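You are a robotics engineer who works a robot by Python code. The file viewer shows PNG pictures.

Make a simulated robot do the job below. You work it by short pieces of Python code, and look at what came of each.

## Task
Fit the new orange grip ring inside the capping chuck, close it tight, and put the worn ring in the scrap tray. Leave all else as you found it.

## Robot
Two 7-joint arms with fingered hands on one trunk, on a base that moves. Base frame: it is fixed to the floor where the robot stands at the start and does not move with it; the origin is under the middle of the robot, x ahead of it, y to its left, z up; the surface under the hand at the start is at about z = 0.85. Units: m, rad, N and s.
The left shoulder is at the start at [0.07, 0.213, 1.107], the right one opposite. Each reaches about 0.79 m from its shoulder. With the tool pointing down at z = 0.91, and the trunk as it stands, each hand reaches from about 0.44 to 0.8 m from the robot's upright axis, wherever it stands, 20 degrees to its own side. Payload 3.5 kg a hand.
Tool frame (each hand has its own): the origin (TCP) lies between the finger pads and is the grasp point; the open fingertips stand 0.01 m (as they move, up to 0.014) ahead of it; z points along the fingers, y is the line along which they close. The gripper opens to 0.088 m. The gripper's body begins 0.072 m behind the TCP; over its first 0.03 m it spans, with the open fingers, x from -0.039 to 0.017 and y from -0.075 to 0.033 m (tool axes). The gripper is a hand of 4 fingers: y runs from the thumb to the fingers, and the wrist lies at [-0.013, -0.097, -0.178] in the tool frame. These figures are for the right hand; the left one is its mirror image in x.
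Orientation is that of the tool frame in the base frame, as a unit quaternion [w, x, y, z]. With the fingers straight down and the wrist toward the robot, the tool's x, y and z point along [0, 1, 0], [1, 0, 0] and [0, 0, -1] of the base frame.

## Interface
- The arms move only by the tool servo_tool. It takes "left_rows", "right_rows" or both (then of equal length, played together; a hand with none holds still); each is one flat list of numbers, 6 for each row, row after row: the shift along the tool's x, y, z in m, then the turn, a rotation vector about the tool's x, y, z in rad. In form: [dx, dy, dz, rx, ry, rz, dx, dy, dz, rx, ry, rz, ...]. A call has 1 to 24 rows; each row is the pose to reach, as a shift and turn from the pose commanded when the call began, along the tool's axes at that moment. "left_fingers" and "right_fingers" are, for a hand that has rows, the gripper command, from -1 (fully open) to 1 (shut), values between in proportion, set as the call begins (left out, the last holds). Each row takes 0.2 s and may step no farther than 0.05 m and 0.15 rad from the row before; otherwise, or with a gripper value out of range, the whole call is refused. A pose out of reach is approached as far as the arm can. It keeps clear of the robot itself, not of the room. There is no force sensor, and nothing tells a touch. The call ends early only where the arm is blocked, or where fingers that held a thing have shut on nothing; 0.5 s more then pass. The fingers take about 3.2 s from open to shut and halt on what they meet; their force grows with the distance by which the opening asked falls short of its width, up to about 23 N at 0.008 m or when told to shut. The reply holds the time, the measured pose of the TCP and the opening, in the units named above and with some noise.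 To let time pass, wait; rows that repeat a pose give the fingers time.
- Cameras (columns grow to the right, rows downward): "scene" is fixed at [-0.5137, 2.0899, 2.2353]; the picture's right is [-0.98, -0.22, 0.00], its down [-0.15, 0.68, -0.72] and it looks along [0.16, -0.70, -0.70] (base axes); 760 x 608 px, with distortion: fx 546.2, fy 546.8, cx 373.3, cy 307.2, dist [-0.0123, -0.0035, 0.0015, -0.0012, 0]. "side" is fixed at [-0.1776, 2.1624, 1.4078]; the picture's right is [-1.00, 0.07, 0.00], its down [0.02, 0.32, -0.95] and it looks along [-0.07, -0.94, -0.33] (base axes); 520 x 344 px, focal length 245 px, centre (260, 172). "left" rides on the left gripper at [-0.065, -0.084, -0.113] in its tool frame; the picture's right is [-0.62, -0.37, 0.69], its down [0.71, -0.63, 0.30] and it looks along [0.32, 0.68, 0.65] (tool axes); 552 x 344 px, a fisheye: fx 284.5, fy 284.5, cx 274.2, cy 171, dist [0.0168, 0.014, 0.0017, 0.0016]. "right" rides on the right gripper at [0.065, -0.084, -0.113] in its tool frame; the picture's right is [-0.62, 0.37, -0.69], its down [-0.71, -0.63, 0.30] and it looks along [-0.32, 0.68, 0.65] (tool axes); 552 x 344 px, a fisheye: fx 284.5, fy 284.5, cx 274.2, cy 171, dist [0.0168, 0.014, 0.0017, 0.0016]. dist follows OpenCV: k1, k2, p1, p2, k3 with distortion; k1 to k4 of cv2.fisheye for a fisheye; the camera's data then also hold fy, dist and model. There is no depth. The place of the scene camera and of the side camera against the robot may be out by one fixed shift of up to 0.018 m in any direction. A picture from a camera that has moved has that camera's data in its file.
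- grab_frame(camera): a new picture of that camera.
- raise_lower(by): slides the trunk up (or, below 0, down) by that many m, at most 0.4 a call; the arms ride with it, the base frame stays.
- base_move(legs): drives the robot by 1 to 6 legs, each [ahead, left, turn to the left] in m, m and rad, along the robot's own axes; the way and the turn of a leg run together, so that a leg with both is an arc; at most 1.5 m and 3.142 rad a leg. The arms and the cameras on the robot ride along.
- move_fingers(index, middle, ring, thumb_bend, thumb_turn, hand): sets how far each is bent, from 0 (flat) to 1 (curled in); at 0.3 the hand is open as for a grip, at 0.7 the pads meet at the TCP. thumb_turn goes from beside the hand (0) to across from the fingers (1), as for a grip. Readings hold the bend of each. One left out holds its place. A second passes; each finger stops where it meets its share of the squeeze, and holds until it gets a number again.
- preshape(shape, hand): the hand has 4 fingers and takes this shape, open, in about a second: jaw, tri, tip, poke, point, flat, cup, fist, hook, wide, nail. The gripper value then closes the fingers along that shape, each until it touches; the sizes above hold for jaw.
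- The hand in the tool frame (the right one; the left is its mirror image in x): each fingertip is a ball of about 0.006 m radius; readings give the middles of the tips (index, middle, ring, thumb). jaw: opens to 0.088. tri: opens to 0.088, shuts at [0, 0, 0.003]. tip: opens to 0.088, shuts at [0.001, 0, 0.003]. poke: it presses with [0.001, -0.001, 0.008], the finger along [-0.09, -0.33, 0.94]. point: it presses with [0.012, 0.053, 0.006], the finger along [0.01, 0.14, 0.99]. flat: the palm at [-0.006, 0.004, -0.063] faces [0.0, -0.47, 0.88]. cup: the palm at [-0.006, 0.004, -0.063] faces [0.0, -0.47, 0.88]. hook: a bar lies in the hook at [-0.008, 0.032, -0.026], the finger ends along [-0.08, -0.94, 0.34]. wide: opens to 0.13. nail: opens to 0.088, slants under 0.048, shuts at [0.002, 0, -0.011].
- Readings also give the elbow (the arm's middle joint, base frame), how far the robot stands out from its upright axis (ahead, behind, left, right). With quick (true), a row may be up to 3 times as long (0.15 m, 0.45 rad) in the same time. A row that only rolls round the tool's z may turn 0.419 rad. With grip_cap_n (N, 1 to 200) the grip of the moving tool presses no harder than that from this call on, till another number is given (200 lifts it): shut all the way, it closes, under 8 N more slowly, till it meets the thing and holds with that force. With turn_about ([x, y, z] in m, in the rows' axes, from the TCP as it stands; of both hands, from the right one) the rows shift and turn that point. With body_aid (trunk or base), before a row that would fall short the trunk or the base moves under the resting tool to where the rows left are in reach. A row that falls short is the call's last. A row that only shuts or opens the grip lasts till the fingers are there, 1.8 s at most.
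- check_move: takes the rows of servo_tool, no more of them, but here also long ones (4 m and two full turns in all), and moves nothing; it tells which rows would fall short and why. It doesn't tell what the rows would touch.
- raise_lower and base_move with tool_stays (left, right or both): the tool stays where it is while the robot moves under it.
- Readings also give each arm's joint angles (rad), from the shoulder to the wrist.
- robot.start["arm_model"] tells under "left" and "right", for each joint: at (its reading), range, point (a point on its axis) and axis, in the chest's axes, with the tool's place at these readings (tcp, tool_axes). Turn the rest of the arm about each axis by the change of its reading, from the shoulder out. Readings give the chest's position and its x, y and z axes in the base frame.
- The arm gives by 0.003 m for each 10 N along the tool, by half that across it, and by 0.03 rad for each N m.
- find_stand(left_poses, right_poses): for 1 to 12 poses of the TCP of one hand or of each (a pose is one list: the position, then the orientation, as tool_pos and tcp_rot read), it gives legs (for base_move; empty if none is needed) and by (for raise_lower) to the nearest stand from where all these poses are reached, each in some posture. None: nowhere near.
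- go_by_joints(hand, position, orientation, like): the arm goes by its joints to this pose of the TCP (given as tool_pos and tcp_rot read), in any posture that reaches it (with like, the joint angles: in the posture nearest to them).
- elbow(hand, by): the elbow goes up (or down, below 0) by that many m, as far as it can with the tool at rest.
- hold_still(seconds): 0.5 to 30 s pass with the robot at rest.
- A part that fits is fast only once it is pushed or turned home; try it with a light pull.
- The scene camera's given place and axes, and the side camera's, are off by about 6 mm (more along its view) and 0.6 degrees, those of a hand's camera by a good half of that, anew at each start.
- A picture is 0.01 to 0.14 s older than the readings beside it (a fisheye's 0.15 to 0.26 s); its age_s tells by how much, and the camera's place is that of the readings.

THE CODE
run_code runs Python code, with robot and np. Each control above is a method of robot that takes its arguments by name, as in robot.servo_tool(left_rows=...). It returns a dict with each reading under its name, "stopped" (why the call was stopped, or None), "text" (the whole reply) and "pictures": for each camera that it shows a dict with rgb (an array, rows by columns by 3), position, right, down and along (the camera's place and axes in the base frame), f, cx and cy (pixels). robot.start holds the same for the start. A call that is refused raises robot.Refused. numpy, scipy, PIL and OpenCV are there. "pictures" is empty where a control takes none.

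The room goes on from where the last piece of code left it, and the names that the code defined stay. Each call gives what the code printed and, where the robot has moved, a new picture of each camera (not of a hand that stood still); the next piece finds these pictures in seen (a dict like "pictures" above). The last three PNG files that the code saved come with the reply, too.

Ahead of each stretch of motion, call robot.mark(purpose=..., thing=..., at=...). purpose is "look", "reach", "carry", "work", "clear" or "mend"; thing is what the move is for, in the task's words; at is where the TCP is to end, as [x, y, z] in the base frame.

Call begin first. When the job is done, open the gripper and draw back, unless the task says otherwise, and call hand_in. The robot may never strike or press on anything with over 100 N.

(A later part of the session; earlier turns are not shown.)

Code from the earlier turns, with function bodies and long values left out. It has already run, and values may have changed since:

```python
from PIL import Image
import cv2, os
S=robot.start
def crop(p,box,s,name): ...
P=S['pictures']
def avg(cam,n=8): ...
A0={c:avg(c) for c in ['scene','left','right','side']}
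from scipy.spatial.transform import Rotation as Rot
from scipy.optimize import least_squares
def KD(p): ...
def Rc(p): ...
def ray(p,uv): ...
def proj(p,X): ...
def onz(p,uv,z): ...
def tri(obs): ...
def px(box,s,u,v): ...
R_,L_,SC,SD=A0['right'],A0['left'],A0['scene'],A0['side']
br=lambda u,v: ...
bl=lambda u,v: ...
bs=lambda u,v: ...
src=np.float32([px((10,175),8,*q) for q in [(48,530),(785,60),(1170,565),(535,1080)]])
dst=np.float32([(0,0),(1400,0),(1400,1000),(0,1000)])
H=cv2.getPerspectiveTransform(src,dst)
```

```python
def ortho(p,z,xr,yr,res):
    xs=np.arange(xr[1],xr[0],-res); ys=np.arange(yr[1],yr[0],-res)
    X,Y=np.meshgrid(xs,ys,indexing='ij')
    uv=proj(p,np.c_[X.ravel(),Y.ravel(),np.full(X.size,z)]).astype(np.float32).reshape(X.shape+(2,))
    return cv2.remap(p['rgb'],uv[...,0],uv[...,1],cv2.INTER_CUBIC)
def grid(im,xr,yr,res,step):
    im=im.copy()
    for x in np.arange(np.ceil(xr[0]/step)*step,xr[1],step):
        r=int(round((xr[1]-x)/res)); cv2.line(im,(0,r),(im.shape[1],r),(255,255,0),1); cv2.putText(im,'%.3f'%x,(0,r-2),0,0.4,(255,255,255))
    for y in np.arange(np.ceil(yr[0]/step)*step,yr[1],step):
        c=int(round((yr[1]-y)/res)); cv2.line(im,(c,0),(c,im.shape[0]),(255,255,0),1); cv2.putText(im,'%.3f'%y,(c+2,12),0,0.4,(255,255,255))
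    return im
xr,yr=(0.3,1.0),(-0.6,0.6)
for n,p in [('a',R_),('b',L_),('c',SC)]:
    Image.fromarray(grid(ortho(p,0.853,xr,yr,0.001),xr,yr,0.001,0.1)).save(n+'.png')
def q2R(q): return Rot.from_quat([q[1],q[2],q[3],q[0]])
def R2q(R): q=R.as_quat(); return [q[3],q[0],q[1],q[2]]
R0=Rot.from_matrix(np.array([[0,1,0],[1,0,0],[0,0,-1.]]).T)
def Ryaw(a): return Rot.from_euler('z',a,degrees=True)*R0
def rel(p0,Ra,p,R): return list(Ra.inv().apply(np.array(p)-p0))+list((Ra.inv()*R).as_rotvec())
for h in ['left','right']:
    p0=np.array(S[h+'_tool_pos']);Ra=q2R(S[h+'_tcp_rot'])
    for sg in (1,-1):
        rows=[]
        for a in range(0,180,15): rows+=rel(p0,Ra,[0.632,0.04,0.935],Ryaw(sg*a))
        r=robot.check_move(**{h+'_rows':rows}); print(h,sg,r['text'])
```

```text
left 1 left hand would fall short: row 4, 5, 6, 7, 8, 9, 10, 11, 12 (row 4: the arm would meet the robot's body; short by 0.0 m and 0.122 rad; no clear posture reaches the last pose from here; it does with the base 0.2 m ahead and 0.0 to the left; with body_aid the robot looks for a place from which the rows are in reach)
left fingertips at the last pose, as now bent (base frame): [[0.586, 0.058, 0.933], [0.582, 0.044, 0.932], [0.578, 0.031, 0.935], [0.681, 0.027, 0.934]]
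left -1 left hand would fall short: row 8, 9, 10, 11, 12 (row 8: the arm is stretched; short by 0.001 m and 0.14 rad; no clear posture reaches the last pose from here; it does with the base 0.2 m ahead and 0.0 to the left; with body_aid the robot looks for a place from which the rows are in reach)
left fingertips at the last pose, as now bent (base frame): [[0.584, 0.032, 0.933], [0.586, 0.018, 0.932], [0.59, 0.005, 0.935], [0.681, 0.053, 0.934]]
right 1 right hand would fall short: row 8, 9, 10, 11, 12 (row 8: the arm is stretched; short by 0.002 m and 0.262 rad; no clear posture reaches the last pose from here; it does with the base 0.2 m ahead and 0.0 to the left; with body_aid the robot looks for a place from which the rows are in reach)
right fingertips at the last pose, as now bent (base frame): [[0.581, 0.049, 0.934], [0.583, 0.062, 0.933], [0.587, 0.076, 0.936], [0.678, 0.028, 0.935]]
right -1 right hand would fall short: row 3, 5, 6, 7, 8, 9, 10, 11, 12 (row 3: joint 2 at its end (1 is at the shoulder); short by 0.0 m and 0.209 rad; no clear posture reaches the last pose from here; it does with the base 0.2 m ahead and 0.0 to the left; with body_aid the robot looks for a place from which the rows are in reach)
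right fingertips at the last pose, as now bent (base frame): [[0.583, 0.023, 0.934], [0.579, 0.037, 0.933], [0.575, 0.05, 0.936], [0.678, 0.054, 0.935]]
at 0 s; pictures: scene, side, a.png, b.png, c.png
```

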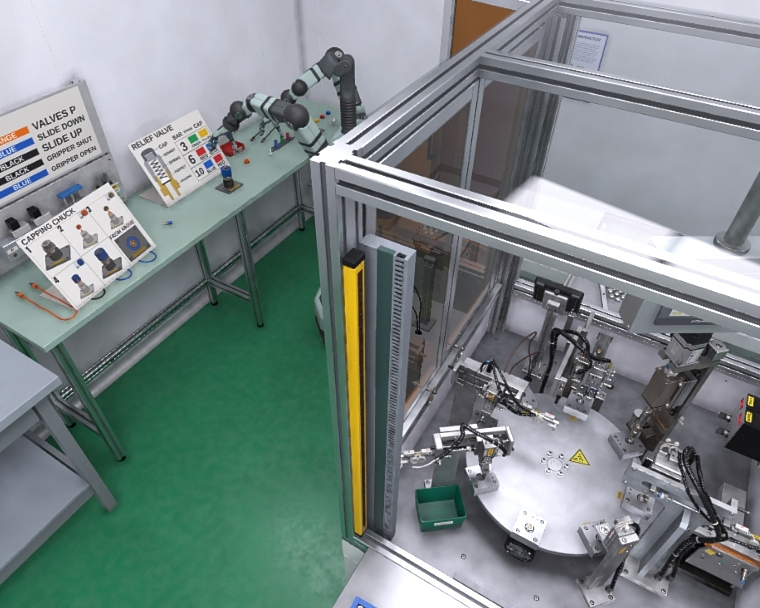

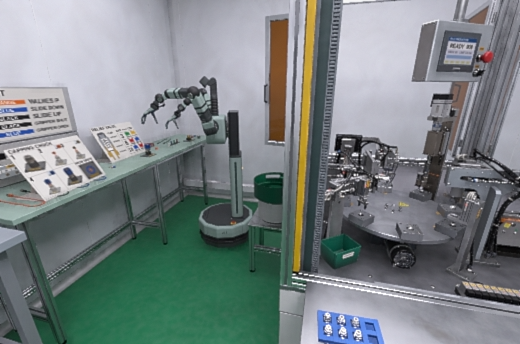

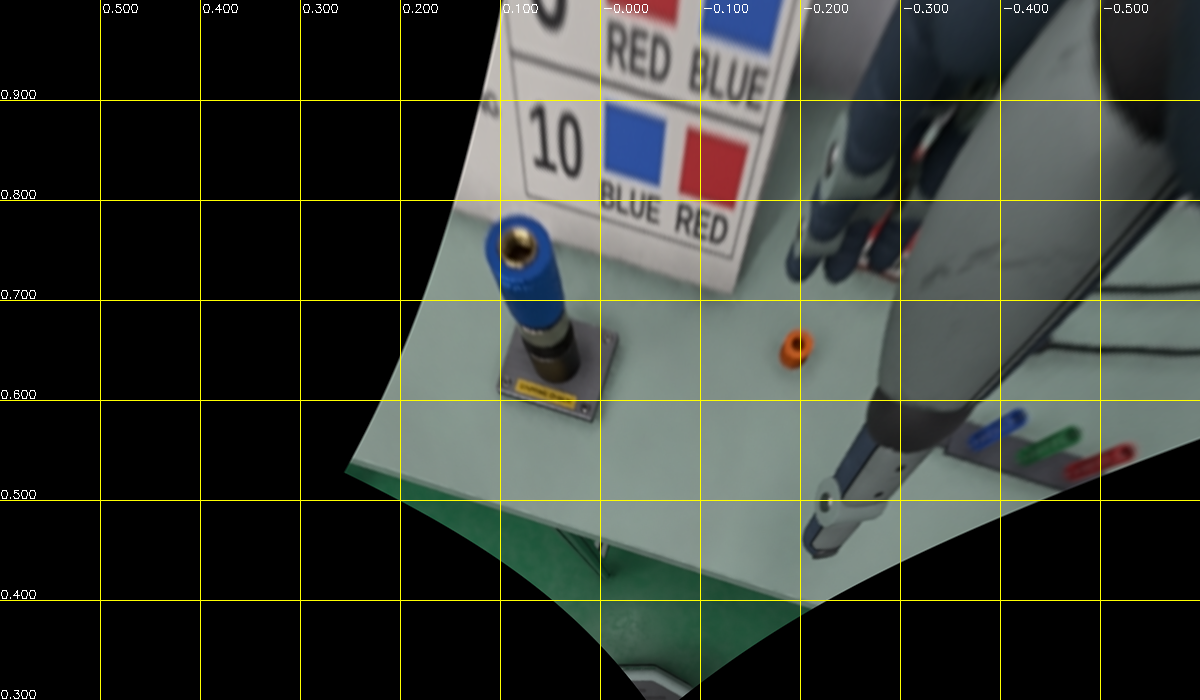

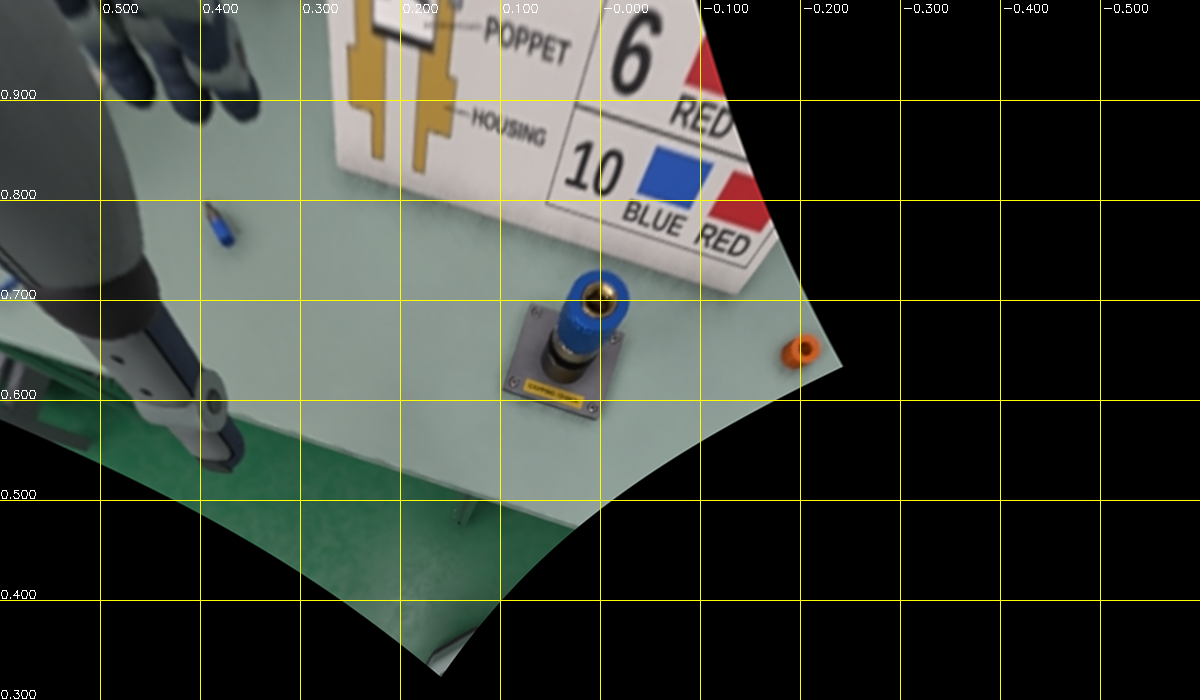

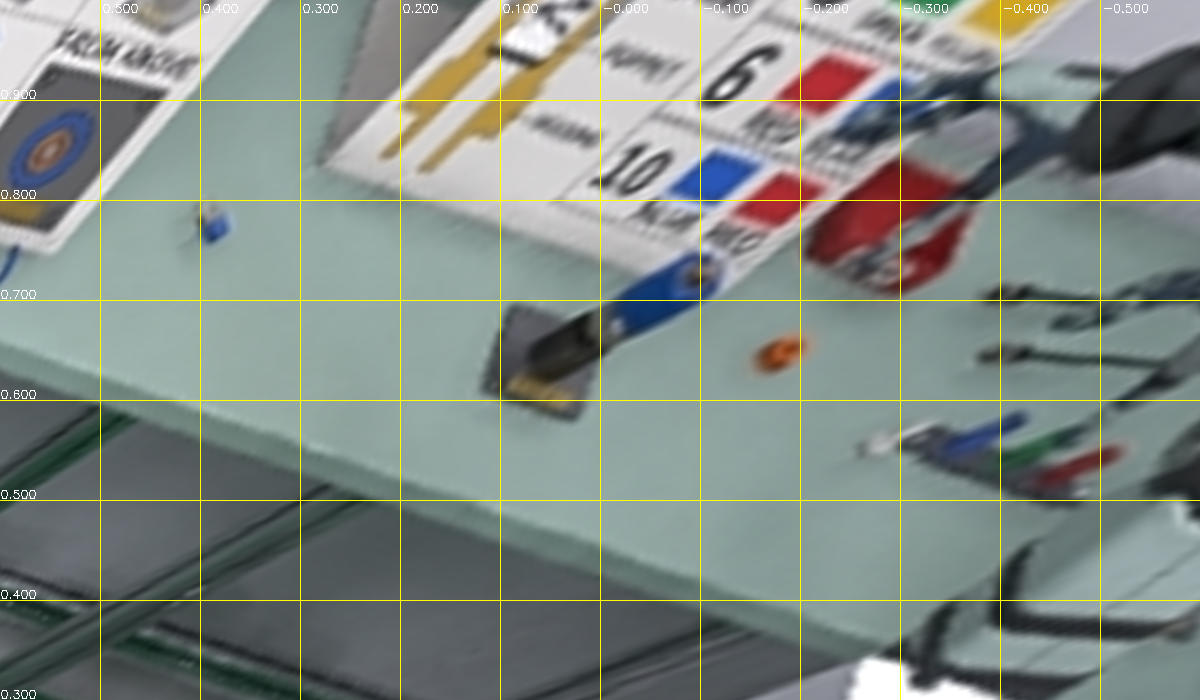

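```python
print(r.keys())
g=robot.grab_frame(camera='left'); print(g.keys(), g['text'])
print(np.array([robot.grab_frame(camera='left')['pictures']['left']['position'] for i in range(4)]))
def circ(c,r,z,n=72):
    t=np.linspace(0,2*np.pi,n); return np.c_[c[0]+r*np.cos(t),c[1]+r*np.sin(t),np.full(n,z)]
def overlay(p,center,half,s,curves=(),pts=(),name=None,gain=1.0):
    u,v=np.round(proj(p,center)).astype(int); box=(u-half,v-half,u+half,v+half)
    rgb=p['rgb'] if gain==1 else (255*(p['rgb']/255.)**(1/gain)).astype(np.uint8)
    im=np.array(Image.fromarray(rgb).crop(box).resize((2*half*s,2*half*s),Image.BICUBIC))
    f=lambda X:((proj(p,X)-box[:2]+0.5)*s-0.5)
    for c in curves:
        for q in f(c): cv2.circle(im,tuple(np.round(q).astype(int).tolist()),1,(255,255,0),-1)
    for X in pts: cv2.drawMarker(im,tuple(np.round(f(X)).astype(int).tolist()),(255,0,255),0,10,1)
    if name: Image.fromarray(im).save(name)
    return im,box
c=[0.6323,0.040]
cv=[circ(c,0.021,0.955),circ(c,0.021,0.915)]
c2=[0.6427,-0.1903]; cv2_=[circ(c2,0.013,0.869,36),circ(c2,0.013,0.855,36)]
Image.fromarray(np.vstack([np.hstack([overlay(p,[*c,0.93],40,8,cv)[0] for p in (L_,R_)]),np.hstack([overlay(p,[*c2,0.86],20,16,cv2_)[0] for p in (L_,R_)])])).save('a.png')
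h='left';p0=np.array(S[h+'_tool_pos']);Ra=q2R(S[h+'_tcp_rot'])
rows=[]
for a in [-30,-60,-90]: rows+=rel(p0,Ra,[0.632,0.04,1.0],Ryaw(a))
rows+=rel(p0,Ra,[0.632,0.04,0.99],Ryaw(-95))
for a in range(-95,70,10): rows+=rel(p0,Ra,[0.632,0.04,0.935],Ryaw(a))
print(robot.check_move(left_rows=rows)['text'])
```

```text
dict_keys(['stopped', 'text', 'right hand would fall short', 'right fingertips at the last pose, as now bent (base frame)', 'pictures'])
dict_keys(['stopped', 'text', 'taken', 'pictures']) taken
[[0.4357 0.1528 1.2647]
 [0.4357 0.1528 1.2647]
 [0.4357 0.1528 1.2647]
 [0.4357 0.1528 1.2647]]
left hand would fall short: row 19, 20, 21 (row 19: the arm would meet the robot's body; short by 0.0 m and 0.087 rad; another posture of the arm reaches the last pose; with body_aid the robot looks for a place from which the rows are in reach)
left fingertips at the last pose, as now bent (base frame): [[0.658, 0.082, 0.933], [0.645, 0.089, 0.932], [0.633, 0.095, 0.935], [0.611, -0.005, 0.934]]
at 0 s; pictures: scene, side, a.png
```

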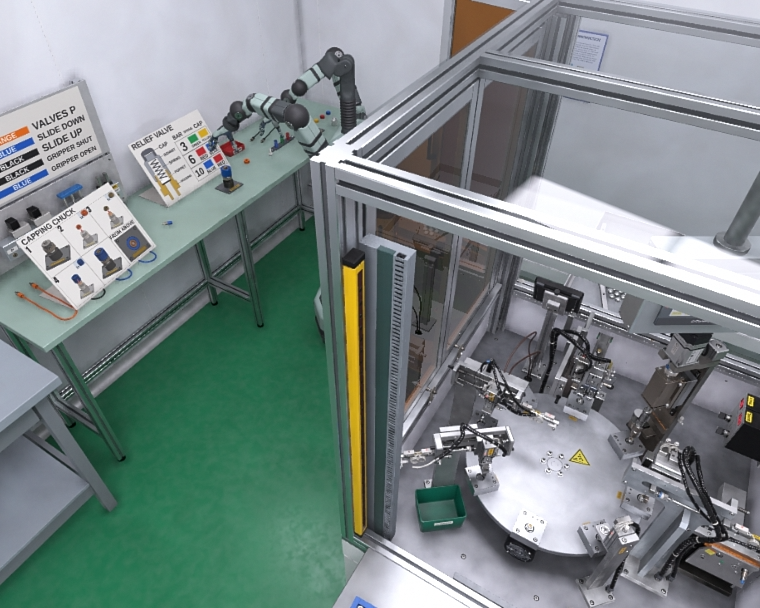

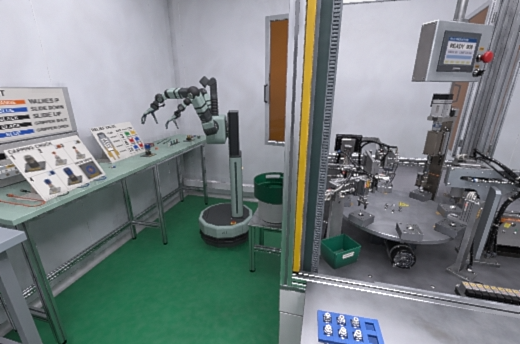

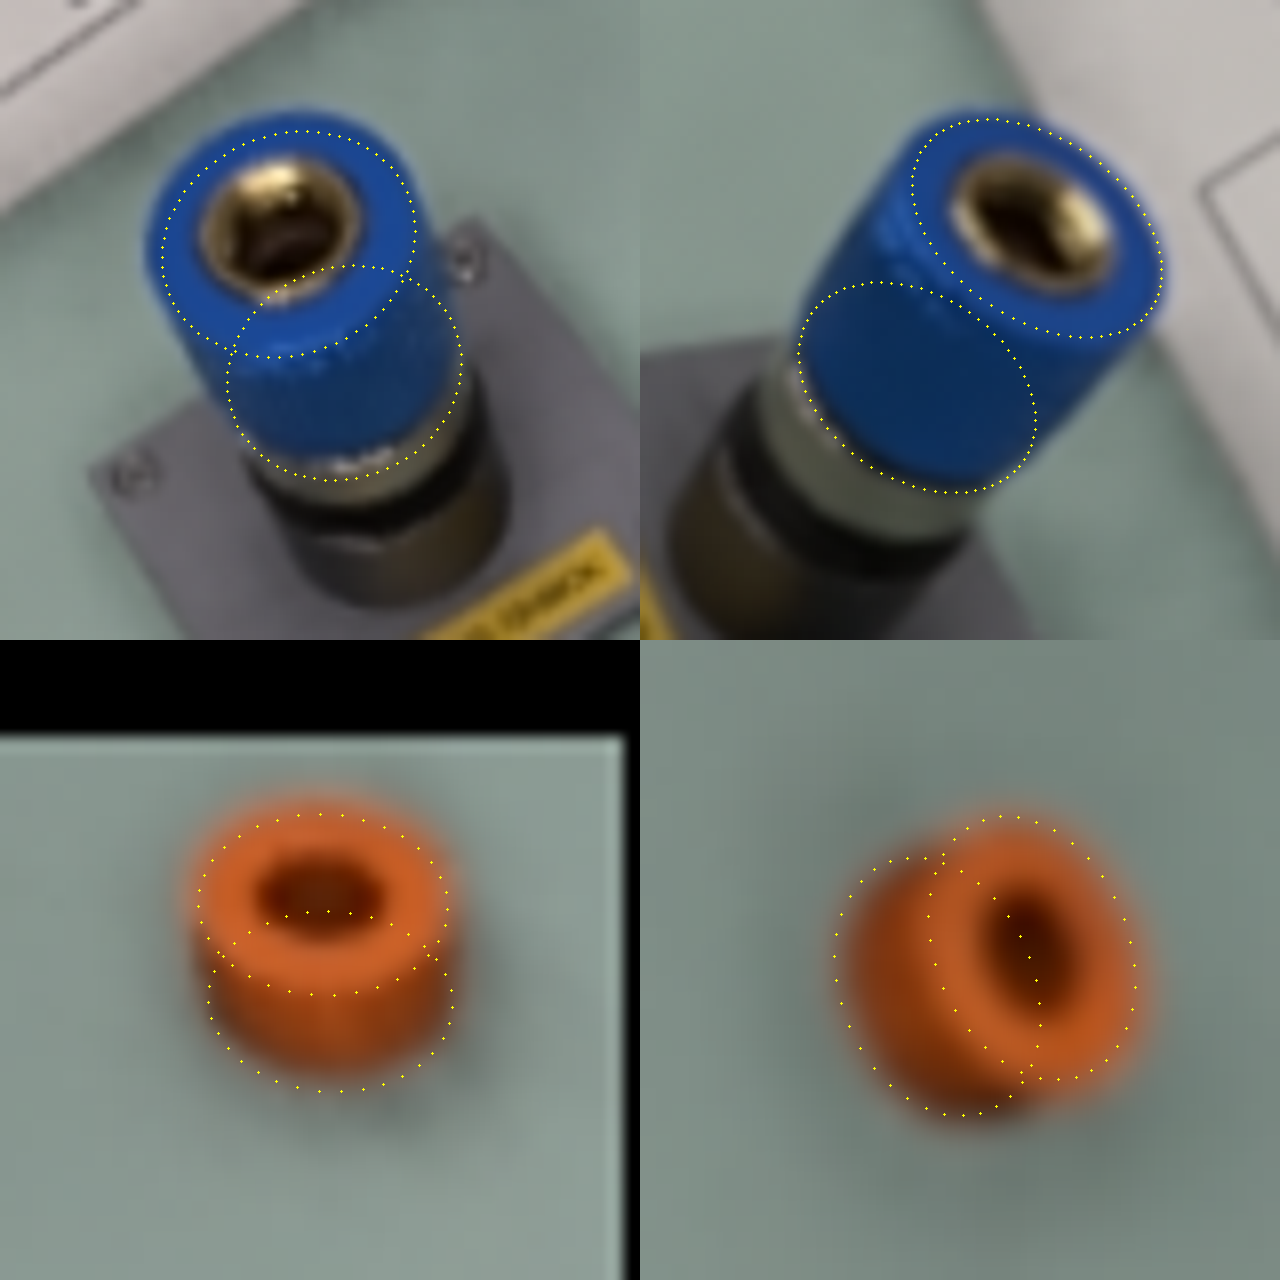

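```python
from scipy.spatial.transform import Slerp
CMD={h:[np.array(S[h+'_tool_pos']),R0] for h in ('left','right')}
LOG=[]; LAST=dict(S)
def note(r):
    global LAST
    LAST=dict(LAST); LAST.update({k:v for k,v in r.items()}); LOG.append(({h:(CMD[h][0].copy(),CMD[h][1]) for h in CMD},{k:v for k,v in r.items() if k!='pictures'}))
def status(h,r=None):
    r=r or LAST
    p=np.array(r[h+'_tool_pos']);R=q2R(r[h+'_tcp_rot'])
    print(h,'t',r.get('t'),'stop',r.get('stopped'),'pos',p,'err mm',np.round((p-CMD[h][0])*1e3,1),'rot err deg',np.round((R*CMD[h][1].inv()).as_rotvec(degrees=True),2),'open',r[h+'_opening'],'tips',r[h+'_fingertips'])
def rows_of(h,poses):
    out=[]
    for p,R in poses: out+=[float(x) for x in rel(CMD[h][0],CMD[h][1],p,R)]
    return out
def path(h,wps,vs=0.035,vr=0.13,n=None,ease=True,rnd=0.0):
    """poses through waypoints [(pos,Rot)], eased at both ends, corners rounded by rnd (m)"""
    W=[(CMD[h][0],CMD[h][1])]+[(np.array(p,float),R) for p,R in wps]
    d=[max(np.linalg.norm(b[0]-a[0])/vs,(a[1].inv()*b[1]).magnitude()/vr,1e-4) for a,b in zip(W,W[1:])]
    T=np.r_[0,np.cumsum(d)]; sl=Slerp(T,Rot.concatenate([w[1] for w in W])); Pp=np.array([w[0] for w in W])
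    N=n or max(1,int(np.ceil(T[-1]+(1.0 if ease else 0))))
    w=np.ones(N)
    if ease and N>=3: w[0]=w[-1]=0.5
    ts=np.minimum(np.cumsum(w)/w.sum()*T[-1],T[-1])
    f=lambda t:np.array([np.interp(t,T,Pp[:,k]) for k in range(3)])
    out=[]
    for t in ts:
        k=min(rnd/vs,t,T[-1]-t)
        out.append((np.mean([f(t+x*k) for x in np.linspace(-1,1,9)],axis=0),sl(t)))
    return out
def play(left=None,right=None,lf=None,rf=None,quiet=False,**kw):
    a=dict(kw)
    for h,ps,f in (('left',left,lf),('right',right,rf)):
        if ps is not None:
            a[h+'_rows']=rows_of(h,ps)
            if f is not None: a[h+'_fingers']=float(f)
    r=robot.servo_tool(**a)
    for h,ps in (('left',left),('right',right)):
        if ps is not None: CMD[h]=[np.array(ps[-1][0]),ps[-1][1]]
    note(r)
    if r['stopped']: print('STOPPED',r['text'])
    for h,ps in (('left',left),('right',right)):
        if ps is not None and not quiet: status(h)
    return r
def chk(h,ps): print(robot.check_move(**{h+'_rows':rows_of(h,ps)})['text'])
def gv(w): return 1-2*w/0.088
def stay(h,n=1): return [(CMD[h][0].copy(),CMD[h][1])]*n
V={}
def snap(cam,name,n=6):
    p=avg(cam,n)
    if cam in CMD:
        p['hand']=cam;p['tp']=np.array(LAST[cam+'_tool_pos']);p['tR']=q2R(LAST[cam+'_tcp_rot']);p['cmd']=(CMD[cam][0].copy(),CMD[cam][1]);p['tips']=np.array(LAST[cam+'_fingertips'])
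    p['last']={k:v for k,v in LAST.items() if k!='pictures'}
    V[name]=p; return p
snap('left','L0');snap('right','R0')
robot.mark(purpose='reach',thing='blue nut of the capping chuck',at=[0.632,0.04,0.935])
r=robot.preshape(shape='tri',hand='left'); note(r); status('left')
ps=path('left',[([0.61,0.075,1.04],Ryaw(-70)),([0.632,0.04,0.985],Ryaw(-90))],rnd=0.04)
print(len(ps))
r=play(left=ps,lf=gv(0.075)); print(r['text'])
p=snap('left','L1'); crop(p,(0,0,552,344),2.5,'a.png')
```

```text
left t 0.9 stop None pos [0.5181 0.2161 1.1533] err mm [0.3 0.1 0.3] rot err deg [-0.08  0.08  0.  ] open 0.0863 tips [[-0.007, 0.0481, 0.0025], [0.0068, 0.0502, 0.0021], [0.0214, -0.0069, -0.0422], [0.0008, -0.05, 0.0011]]
14
left t 4.9 stop None pos [0.6312 0.0395 0.9853] err mm [-0.8 -0.5  0.3] rot err deg [ 0.11  0.23 -0.  ] open 0.0779 tips [[-0.0072, 0.0402, 0.0045], [0.0081, 0.0443, 0.003], [0.0212, -0.0064, -0.0468], [-0.0002, -0.0437, 0.0036]]
t: 4.9
left_tool_pos: [0.6312, 0.0395, 0.9853]
left_tcp_rot: [-0.001, 1.0, 0.0, -0.002]
left_opening: 0.0779
left_shape: tri
left_bend: [0.36, 0.36, 0.95, 0.36, 0.98]
left_fingertips: [[-0.0072, 0.0402, 0.0045], [0.0081, 0.0443, 0.003], [0.0212, -0.0064, -0.0468], [-0.0002, -0.0437, 0.0036]]
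left_joint angles: [1.913, 0.056, 0.621, 0.609, -0.113, -1.265, -1.309]
left_elbow: [0.356, 0.2088, 1.1856]
right_tool_pos: [0.4549, -0.1169, 1.0615]
right_tcp_rot: [0.0, 0.708, 0.706, -0.001]
right_opening: 0.0877
right_shape: jaw
right_bend: [0.3, 0.3, 0.3, 0.3, 0.97]
right_fingertips: [[0.0045, 0.049, 0.0016], [-0.0085, 0.05, 0.0028], [-0.0224, 0.0496, 0.0004], [0.0001, -0.0497, 0.0011]]
right_joint angles: [2.766, 0.412, 0.883, 2.145, 0.941, -0.195, 0.049]
right_elbow: [0.1902, -0.3108, 1.361]
left joints allow a turn about the tool's z of: [0.0, -2.094]
trunk travel left (down, up): [-0.67, 0.17]
robot x, y, heading: [0.0011, -0.0015, -0.002]
stands out: [0.688, 0.265, 0.284, 0.382]
chest position: [0.0035, -0.0, 1.1068]
chest axes: [[1.0, 0.0, -0.0033], [0.0, 1.0, 0.0001], [0.0033, -0.0001, 1.0]]
at 5 s; pictures: scene, left, side, a.png
```

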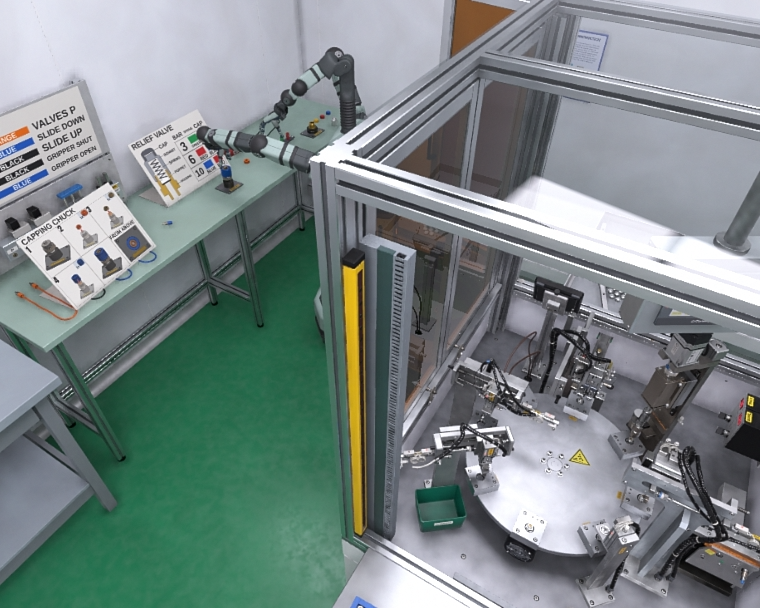

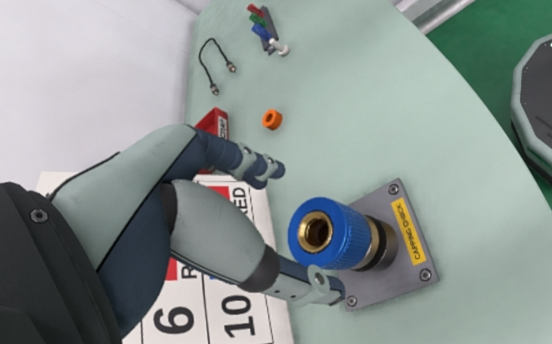

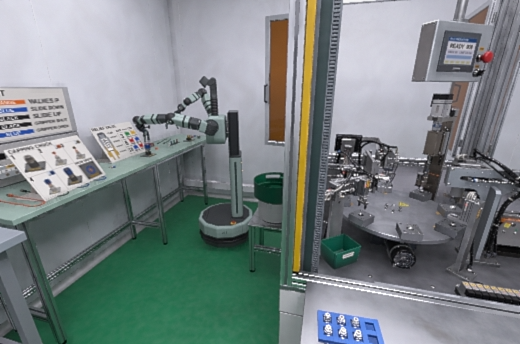

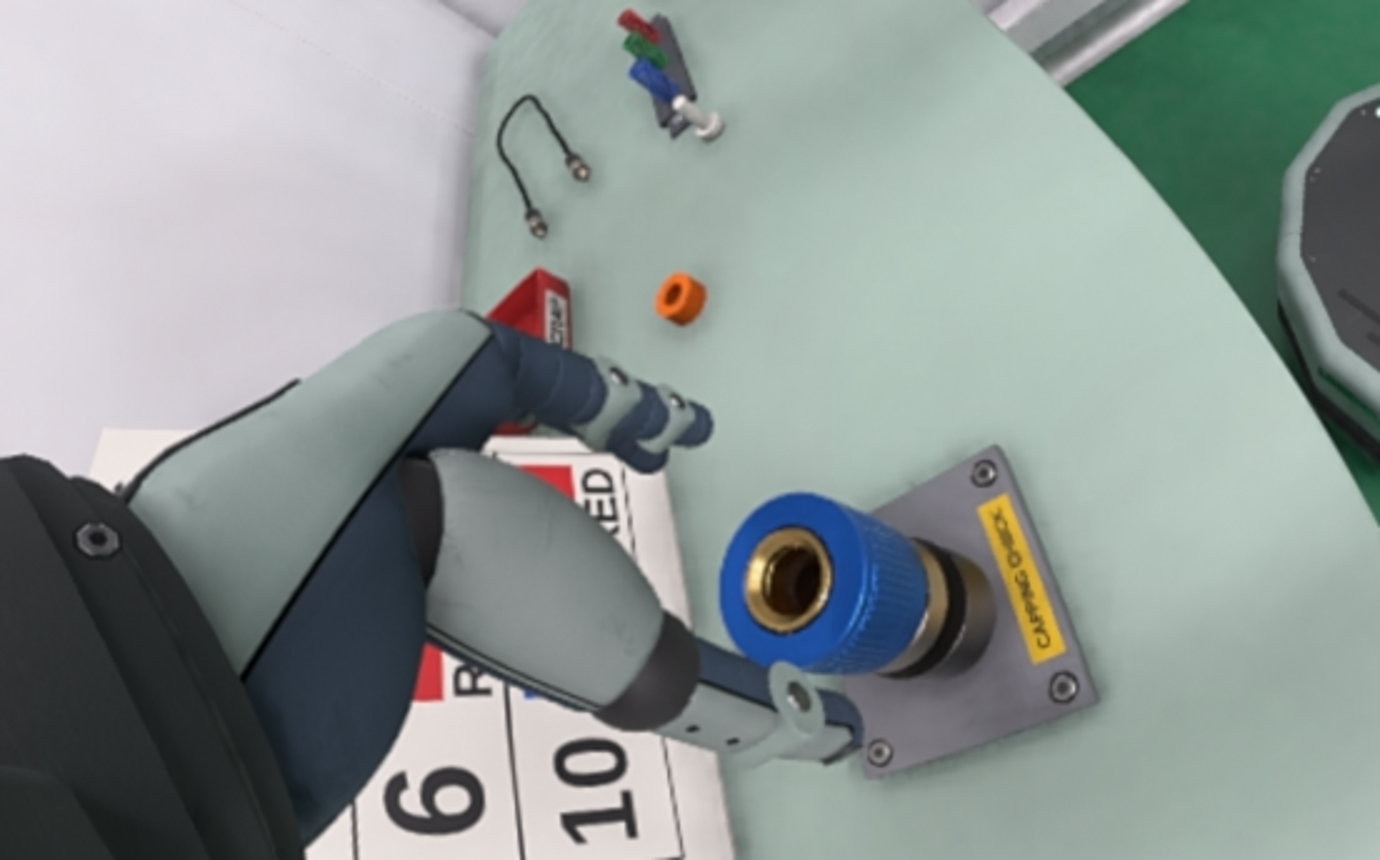

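```python
for n in ['L0','L1','R0']:
    p=V[n]; print(n,p['tR'].inv().apply(p['position']-p['tp']),(p['tR'].inv()*Rot.from_matrix(Rc(p))).as_rotvec(degrees=True))
crop(V['L1'],(270,165,450,325),7,'a.png')
p=snap('right','R1'); crop(p,(100,0,260,125),8,'b.png')
crop(V['L0'],(410,55,520,165),10,'c.png')
```

```text
L0 [-0.0634 -0.0823 -0.1115] [ -45.0638  -43.692  -128.374 ]
L1 [-0.0654 -0.0854 -0.1128] [ -44.884   -43.5908 -128.3814]
R0 [ 0.0663 -0.085  -0.1135] [-44.9321  43.5758 128.2889]
at 5 s; pictures: a.png, b.png, c.png
```

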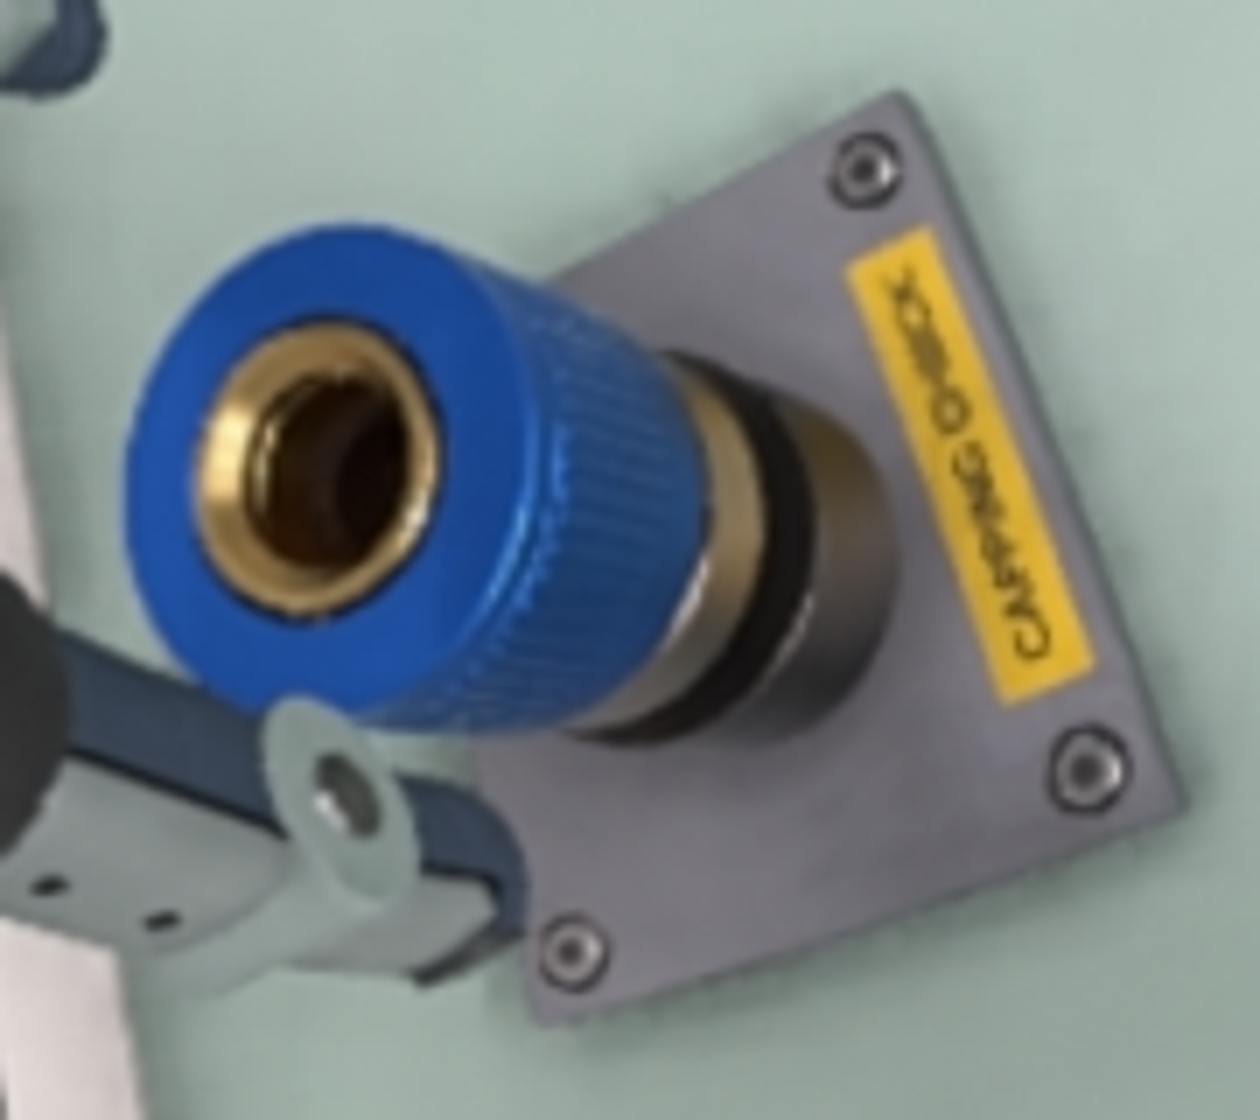

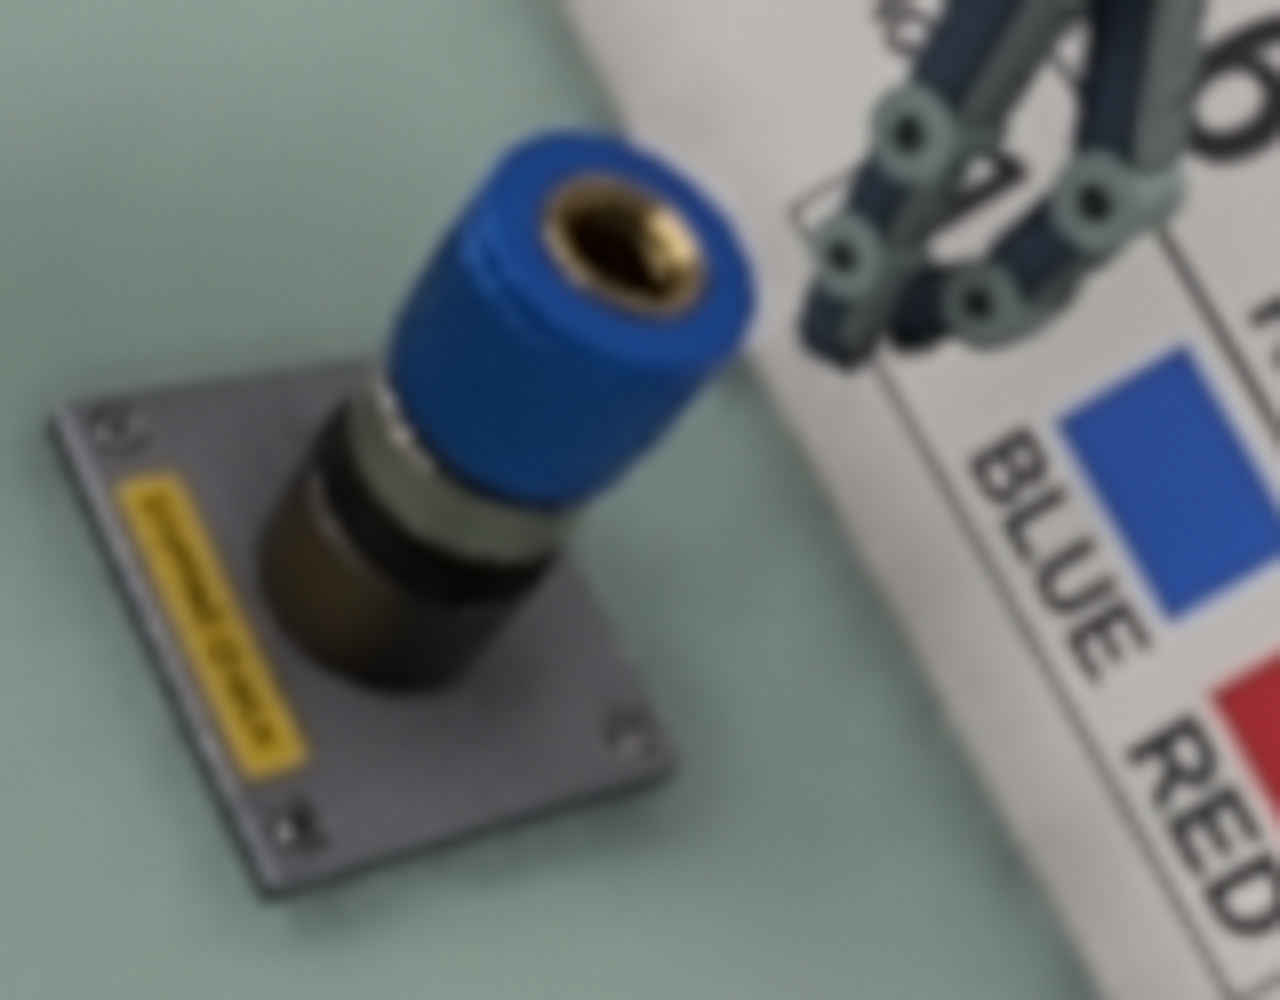

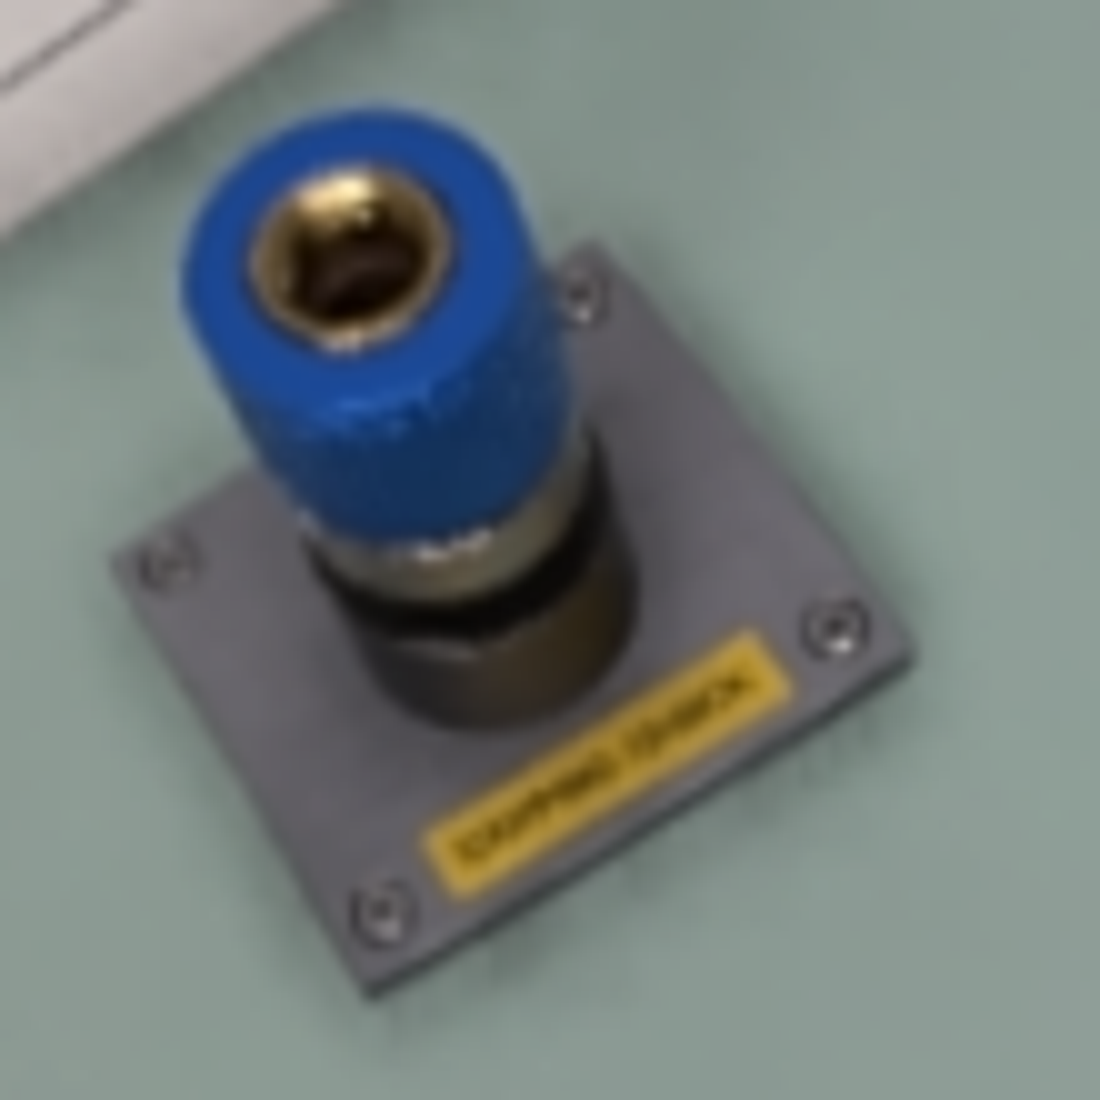

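```python
OBS={}
def add(view,box,s,**k):
    OBS.setdefault(view,{}).update({n:px(box,s,*q) for n,q in k.items()})
add('L1',(270,165),7,sFR=(862,170),sFL=(1086,769),sBL=(571,951),lb1=(845,267),lb2=(930,225),lb3=(1097,668),lb4=(1007,708),top=(316,468))
add('L1',(0,0),2.5,ring=(673,296))
add('R1',(100,0),8,sFR=(300,828),sFL=(118,428),sBR=(630,735),lb1=(308,762),lb2=(250,781),lb3=(116,484),lb4=(175,472),top=(625,245))
add('R1',(90,0),5,ring=(841,926))
add('L0',(410,55),10,sFR=(836,626),sFL=(382,911),sBL=(167,561),sBR=(578,293),lb1=(753,629),lb2=(793,688),lb3=(459,901),lb4=(421,838),top=(350,258))
add('L0',(390,0),6,ring=(858,61))
MOUNT={'left':np.zeros(6),'right':np.zeros(6)}
def cam(p,m=None,e=np.zeros(6)):
    m=(MOUNT[p['hand']] if m is None else m)+e
    R=Rc(p); q=dict(p); q['position']=np.array(p['position'])+R@m[:3]
    R2=R@Rot.from_rotvec(m[3:]).as_matrix(); q['right'],q['down'],q['along']=R2.T; return q
def BA(sv=(0.0004,0.001),verbose=True):
    global FE,VE
    views=list(OBS); names=sorted({n for v in OBS for n in OBS[v] if sum(n in OBS[w] for w in OBS)>1})
    X0=[tri([(V[v],OBS[v][n]) for v in views if n in OBS[v]])[0] for n in names]
    x0=np.r_[np.zeros(12+6*len(views)),np.ravel(X0)]
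    def un(x): return {'left':x[:6],'right':x[6:12]},dict(zip(views,x[12:12+6*len(views)].reshape(-1,6))),dict(zip(names,x[12+6*len(views):].reshape(-1,3)))
    def f(x):
        M,E,F=un(x); res=[]
        for v in views:
            c=cam(V[v],M[V[v]['hand']],E[v]); ns=[n for n in OBS[v] if n in F]
            res+=list(((proj(c,np.array([F[n] for n in ns]))-np.array([OBS[v][n] for n in ns]))/0.3).ravel())
            res+=list(E[v][:3]/sv[0])+list(E[v][3:]/sv[1])
        for m in M.values(): res+=list(m[:3]/0.0025)+list(m[3:]/0.004)
        for pre in ('s','lb'):
            z=np.array([F[n][2] for n in names if n.startswith(pre)]); res+=list((z-z.mean())/0.0001)
        return np.array(res)
    s=least_squares(f,x0,x_scale=1e-3); M,VE,FE=un(s.x); MOUNT.update(M)
    sd=un(np.sqrt(np.diag(np.linalg.inv(s.jac.T@s.jac))))
    if verbose:
        print('chi2',2*s.cost,len(s.fun)-len(x0)); print(M)
        for n in names: print(n,FE[n],np.round(sd[2][n]*1e3,1))
        for v in views: print(v,np.round(VE[v]*1e3,1))
BA()
def C(v): return cam(V[v],None,VE.get(v,np.zeros(6)))
c=FE['top']; cv=[circ(c,0.0215,c[2]),circ(c,0.013,c[2]),circ(c,0.0225,c[2]-0.038),circ(c,0.021,FE['lb1'][2])]
def tipsW(h,r=None):
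    r=r or LAST; return np.array(r[h+'_tool_pos'])+q2R(r[h+'_tcp_rot']).apply(r[h+'_fingertips'])
overlay(C('L1'),c,90,7,cv,tipsW('left'),'a.png');overlay(C('R1'),c,70,8,cv,tipsW('left'),'b.png');
```

```text
chi2 17.197069960145456 34
{'left': array([-0.0011,  0.0008, -0.0009, -0.0016,  0.0016, -0.0021]), 'right': array([ 0.001 ,  0.0005,  0.0025, -0.0016,  0.0029,  0.0018])}
lb1 [0.5996 0.0184 0.8602] [1.  0.9 2.7]
lb2 [0.5881 0.0222 0.8602] [0.9 0.8 2.7]
lb3 [0.6065 0.0793 0.8602] [1.  0.7 2.7]
lb4 [0.6179 0.0758 0.8602] [1.  0.7 2.7]
ring [ 0.6456 -0.1943  0.8658] [1.7 2.2 3. ]
sBL [0.6829 0.0657 0.8605] [1.4 0.9 2.8]
sBR [ 0.6575 -0.0112  0.8605] [1.4 1.1 2.8]
sFL [0.6146 0.088  0.8605] [1.  0.7 2.8]
sFR [0.5896 0.0103 0.8605] [0.9 0.9 2.8]
top [0.6356 0.0385 0.9527] [1.2 0.9 2.4]
L1 [-0.  -0.  -0.   0.2  0.1  0.1]
R1 [ 0.   0.   0.1 -0.1  0.2  0.1]
L0 [-0.   0.1  0.  -0.3 -0.  -0.2]
at 5 s; pictures: a.png, b.png
```

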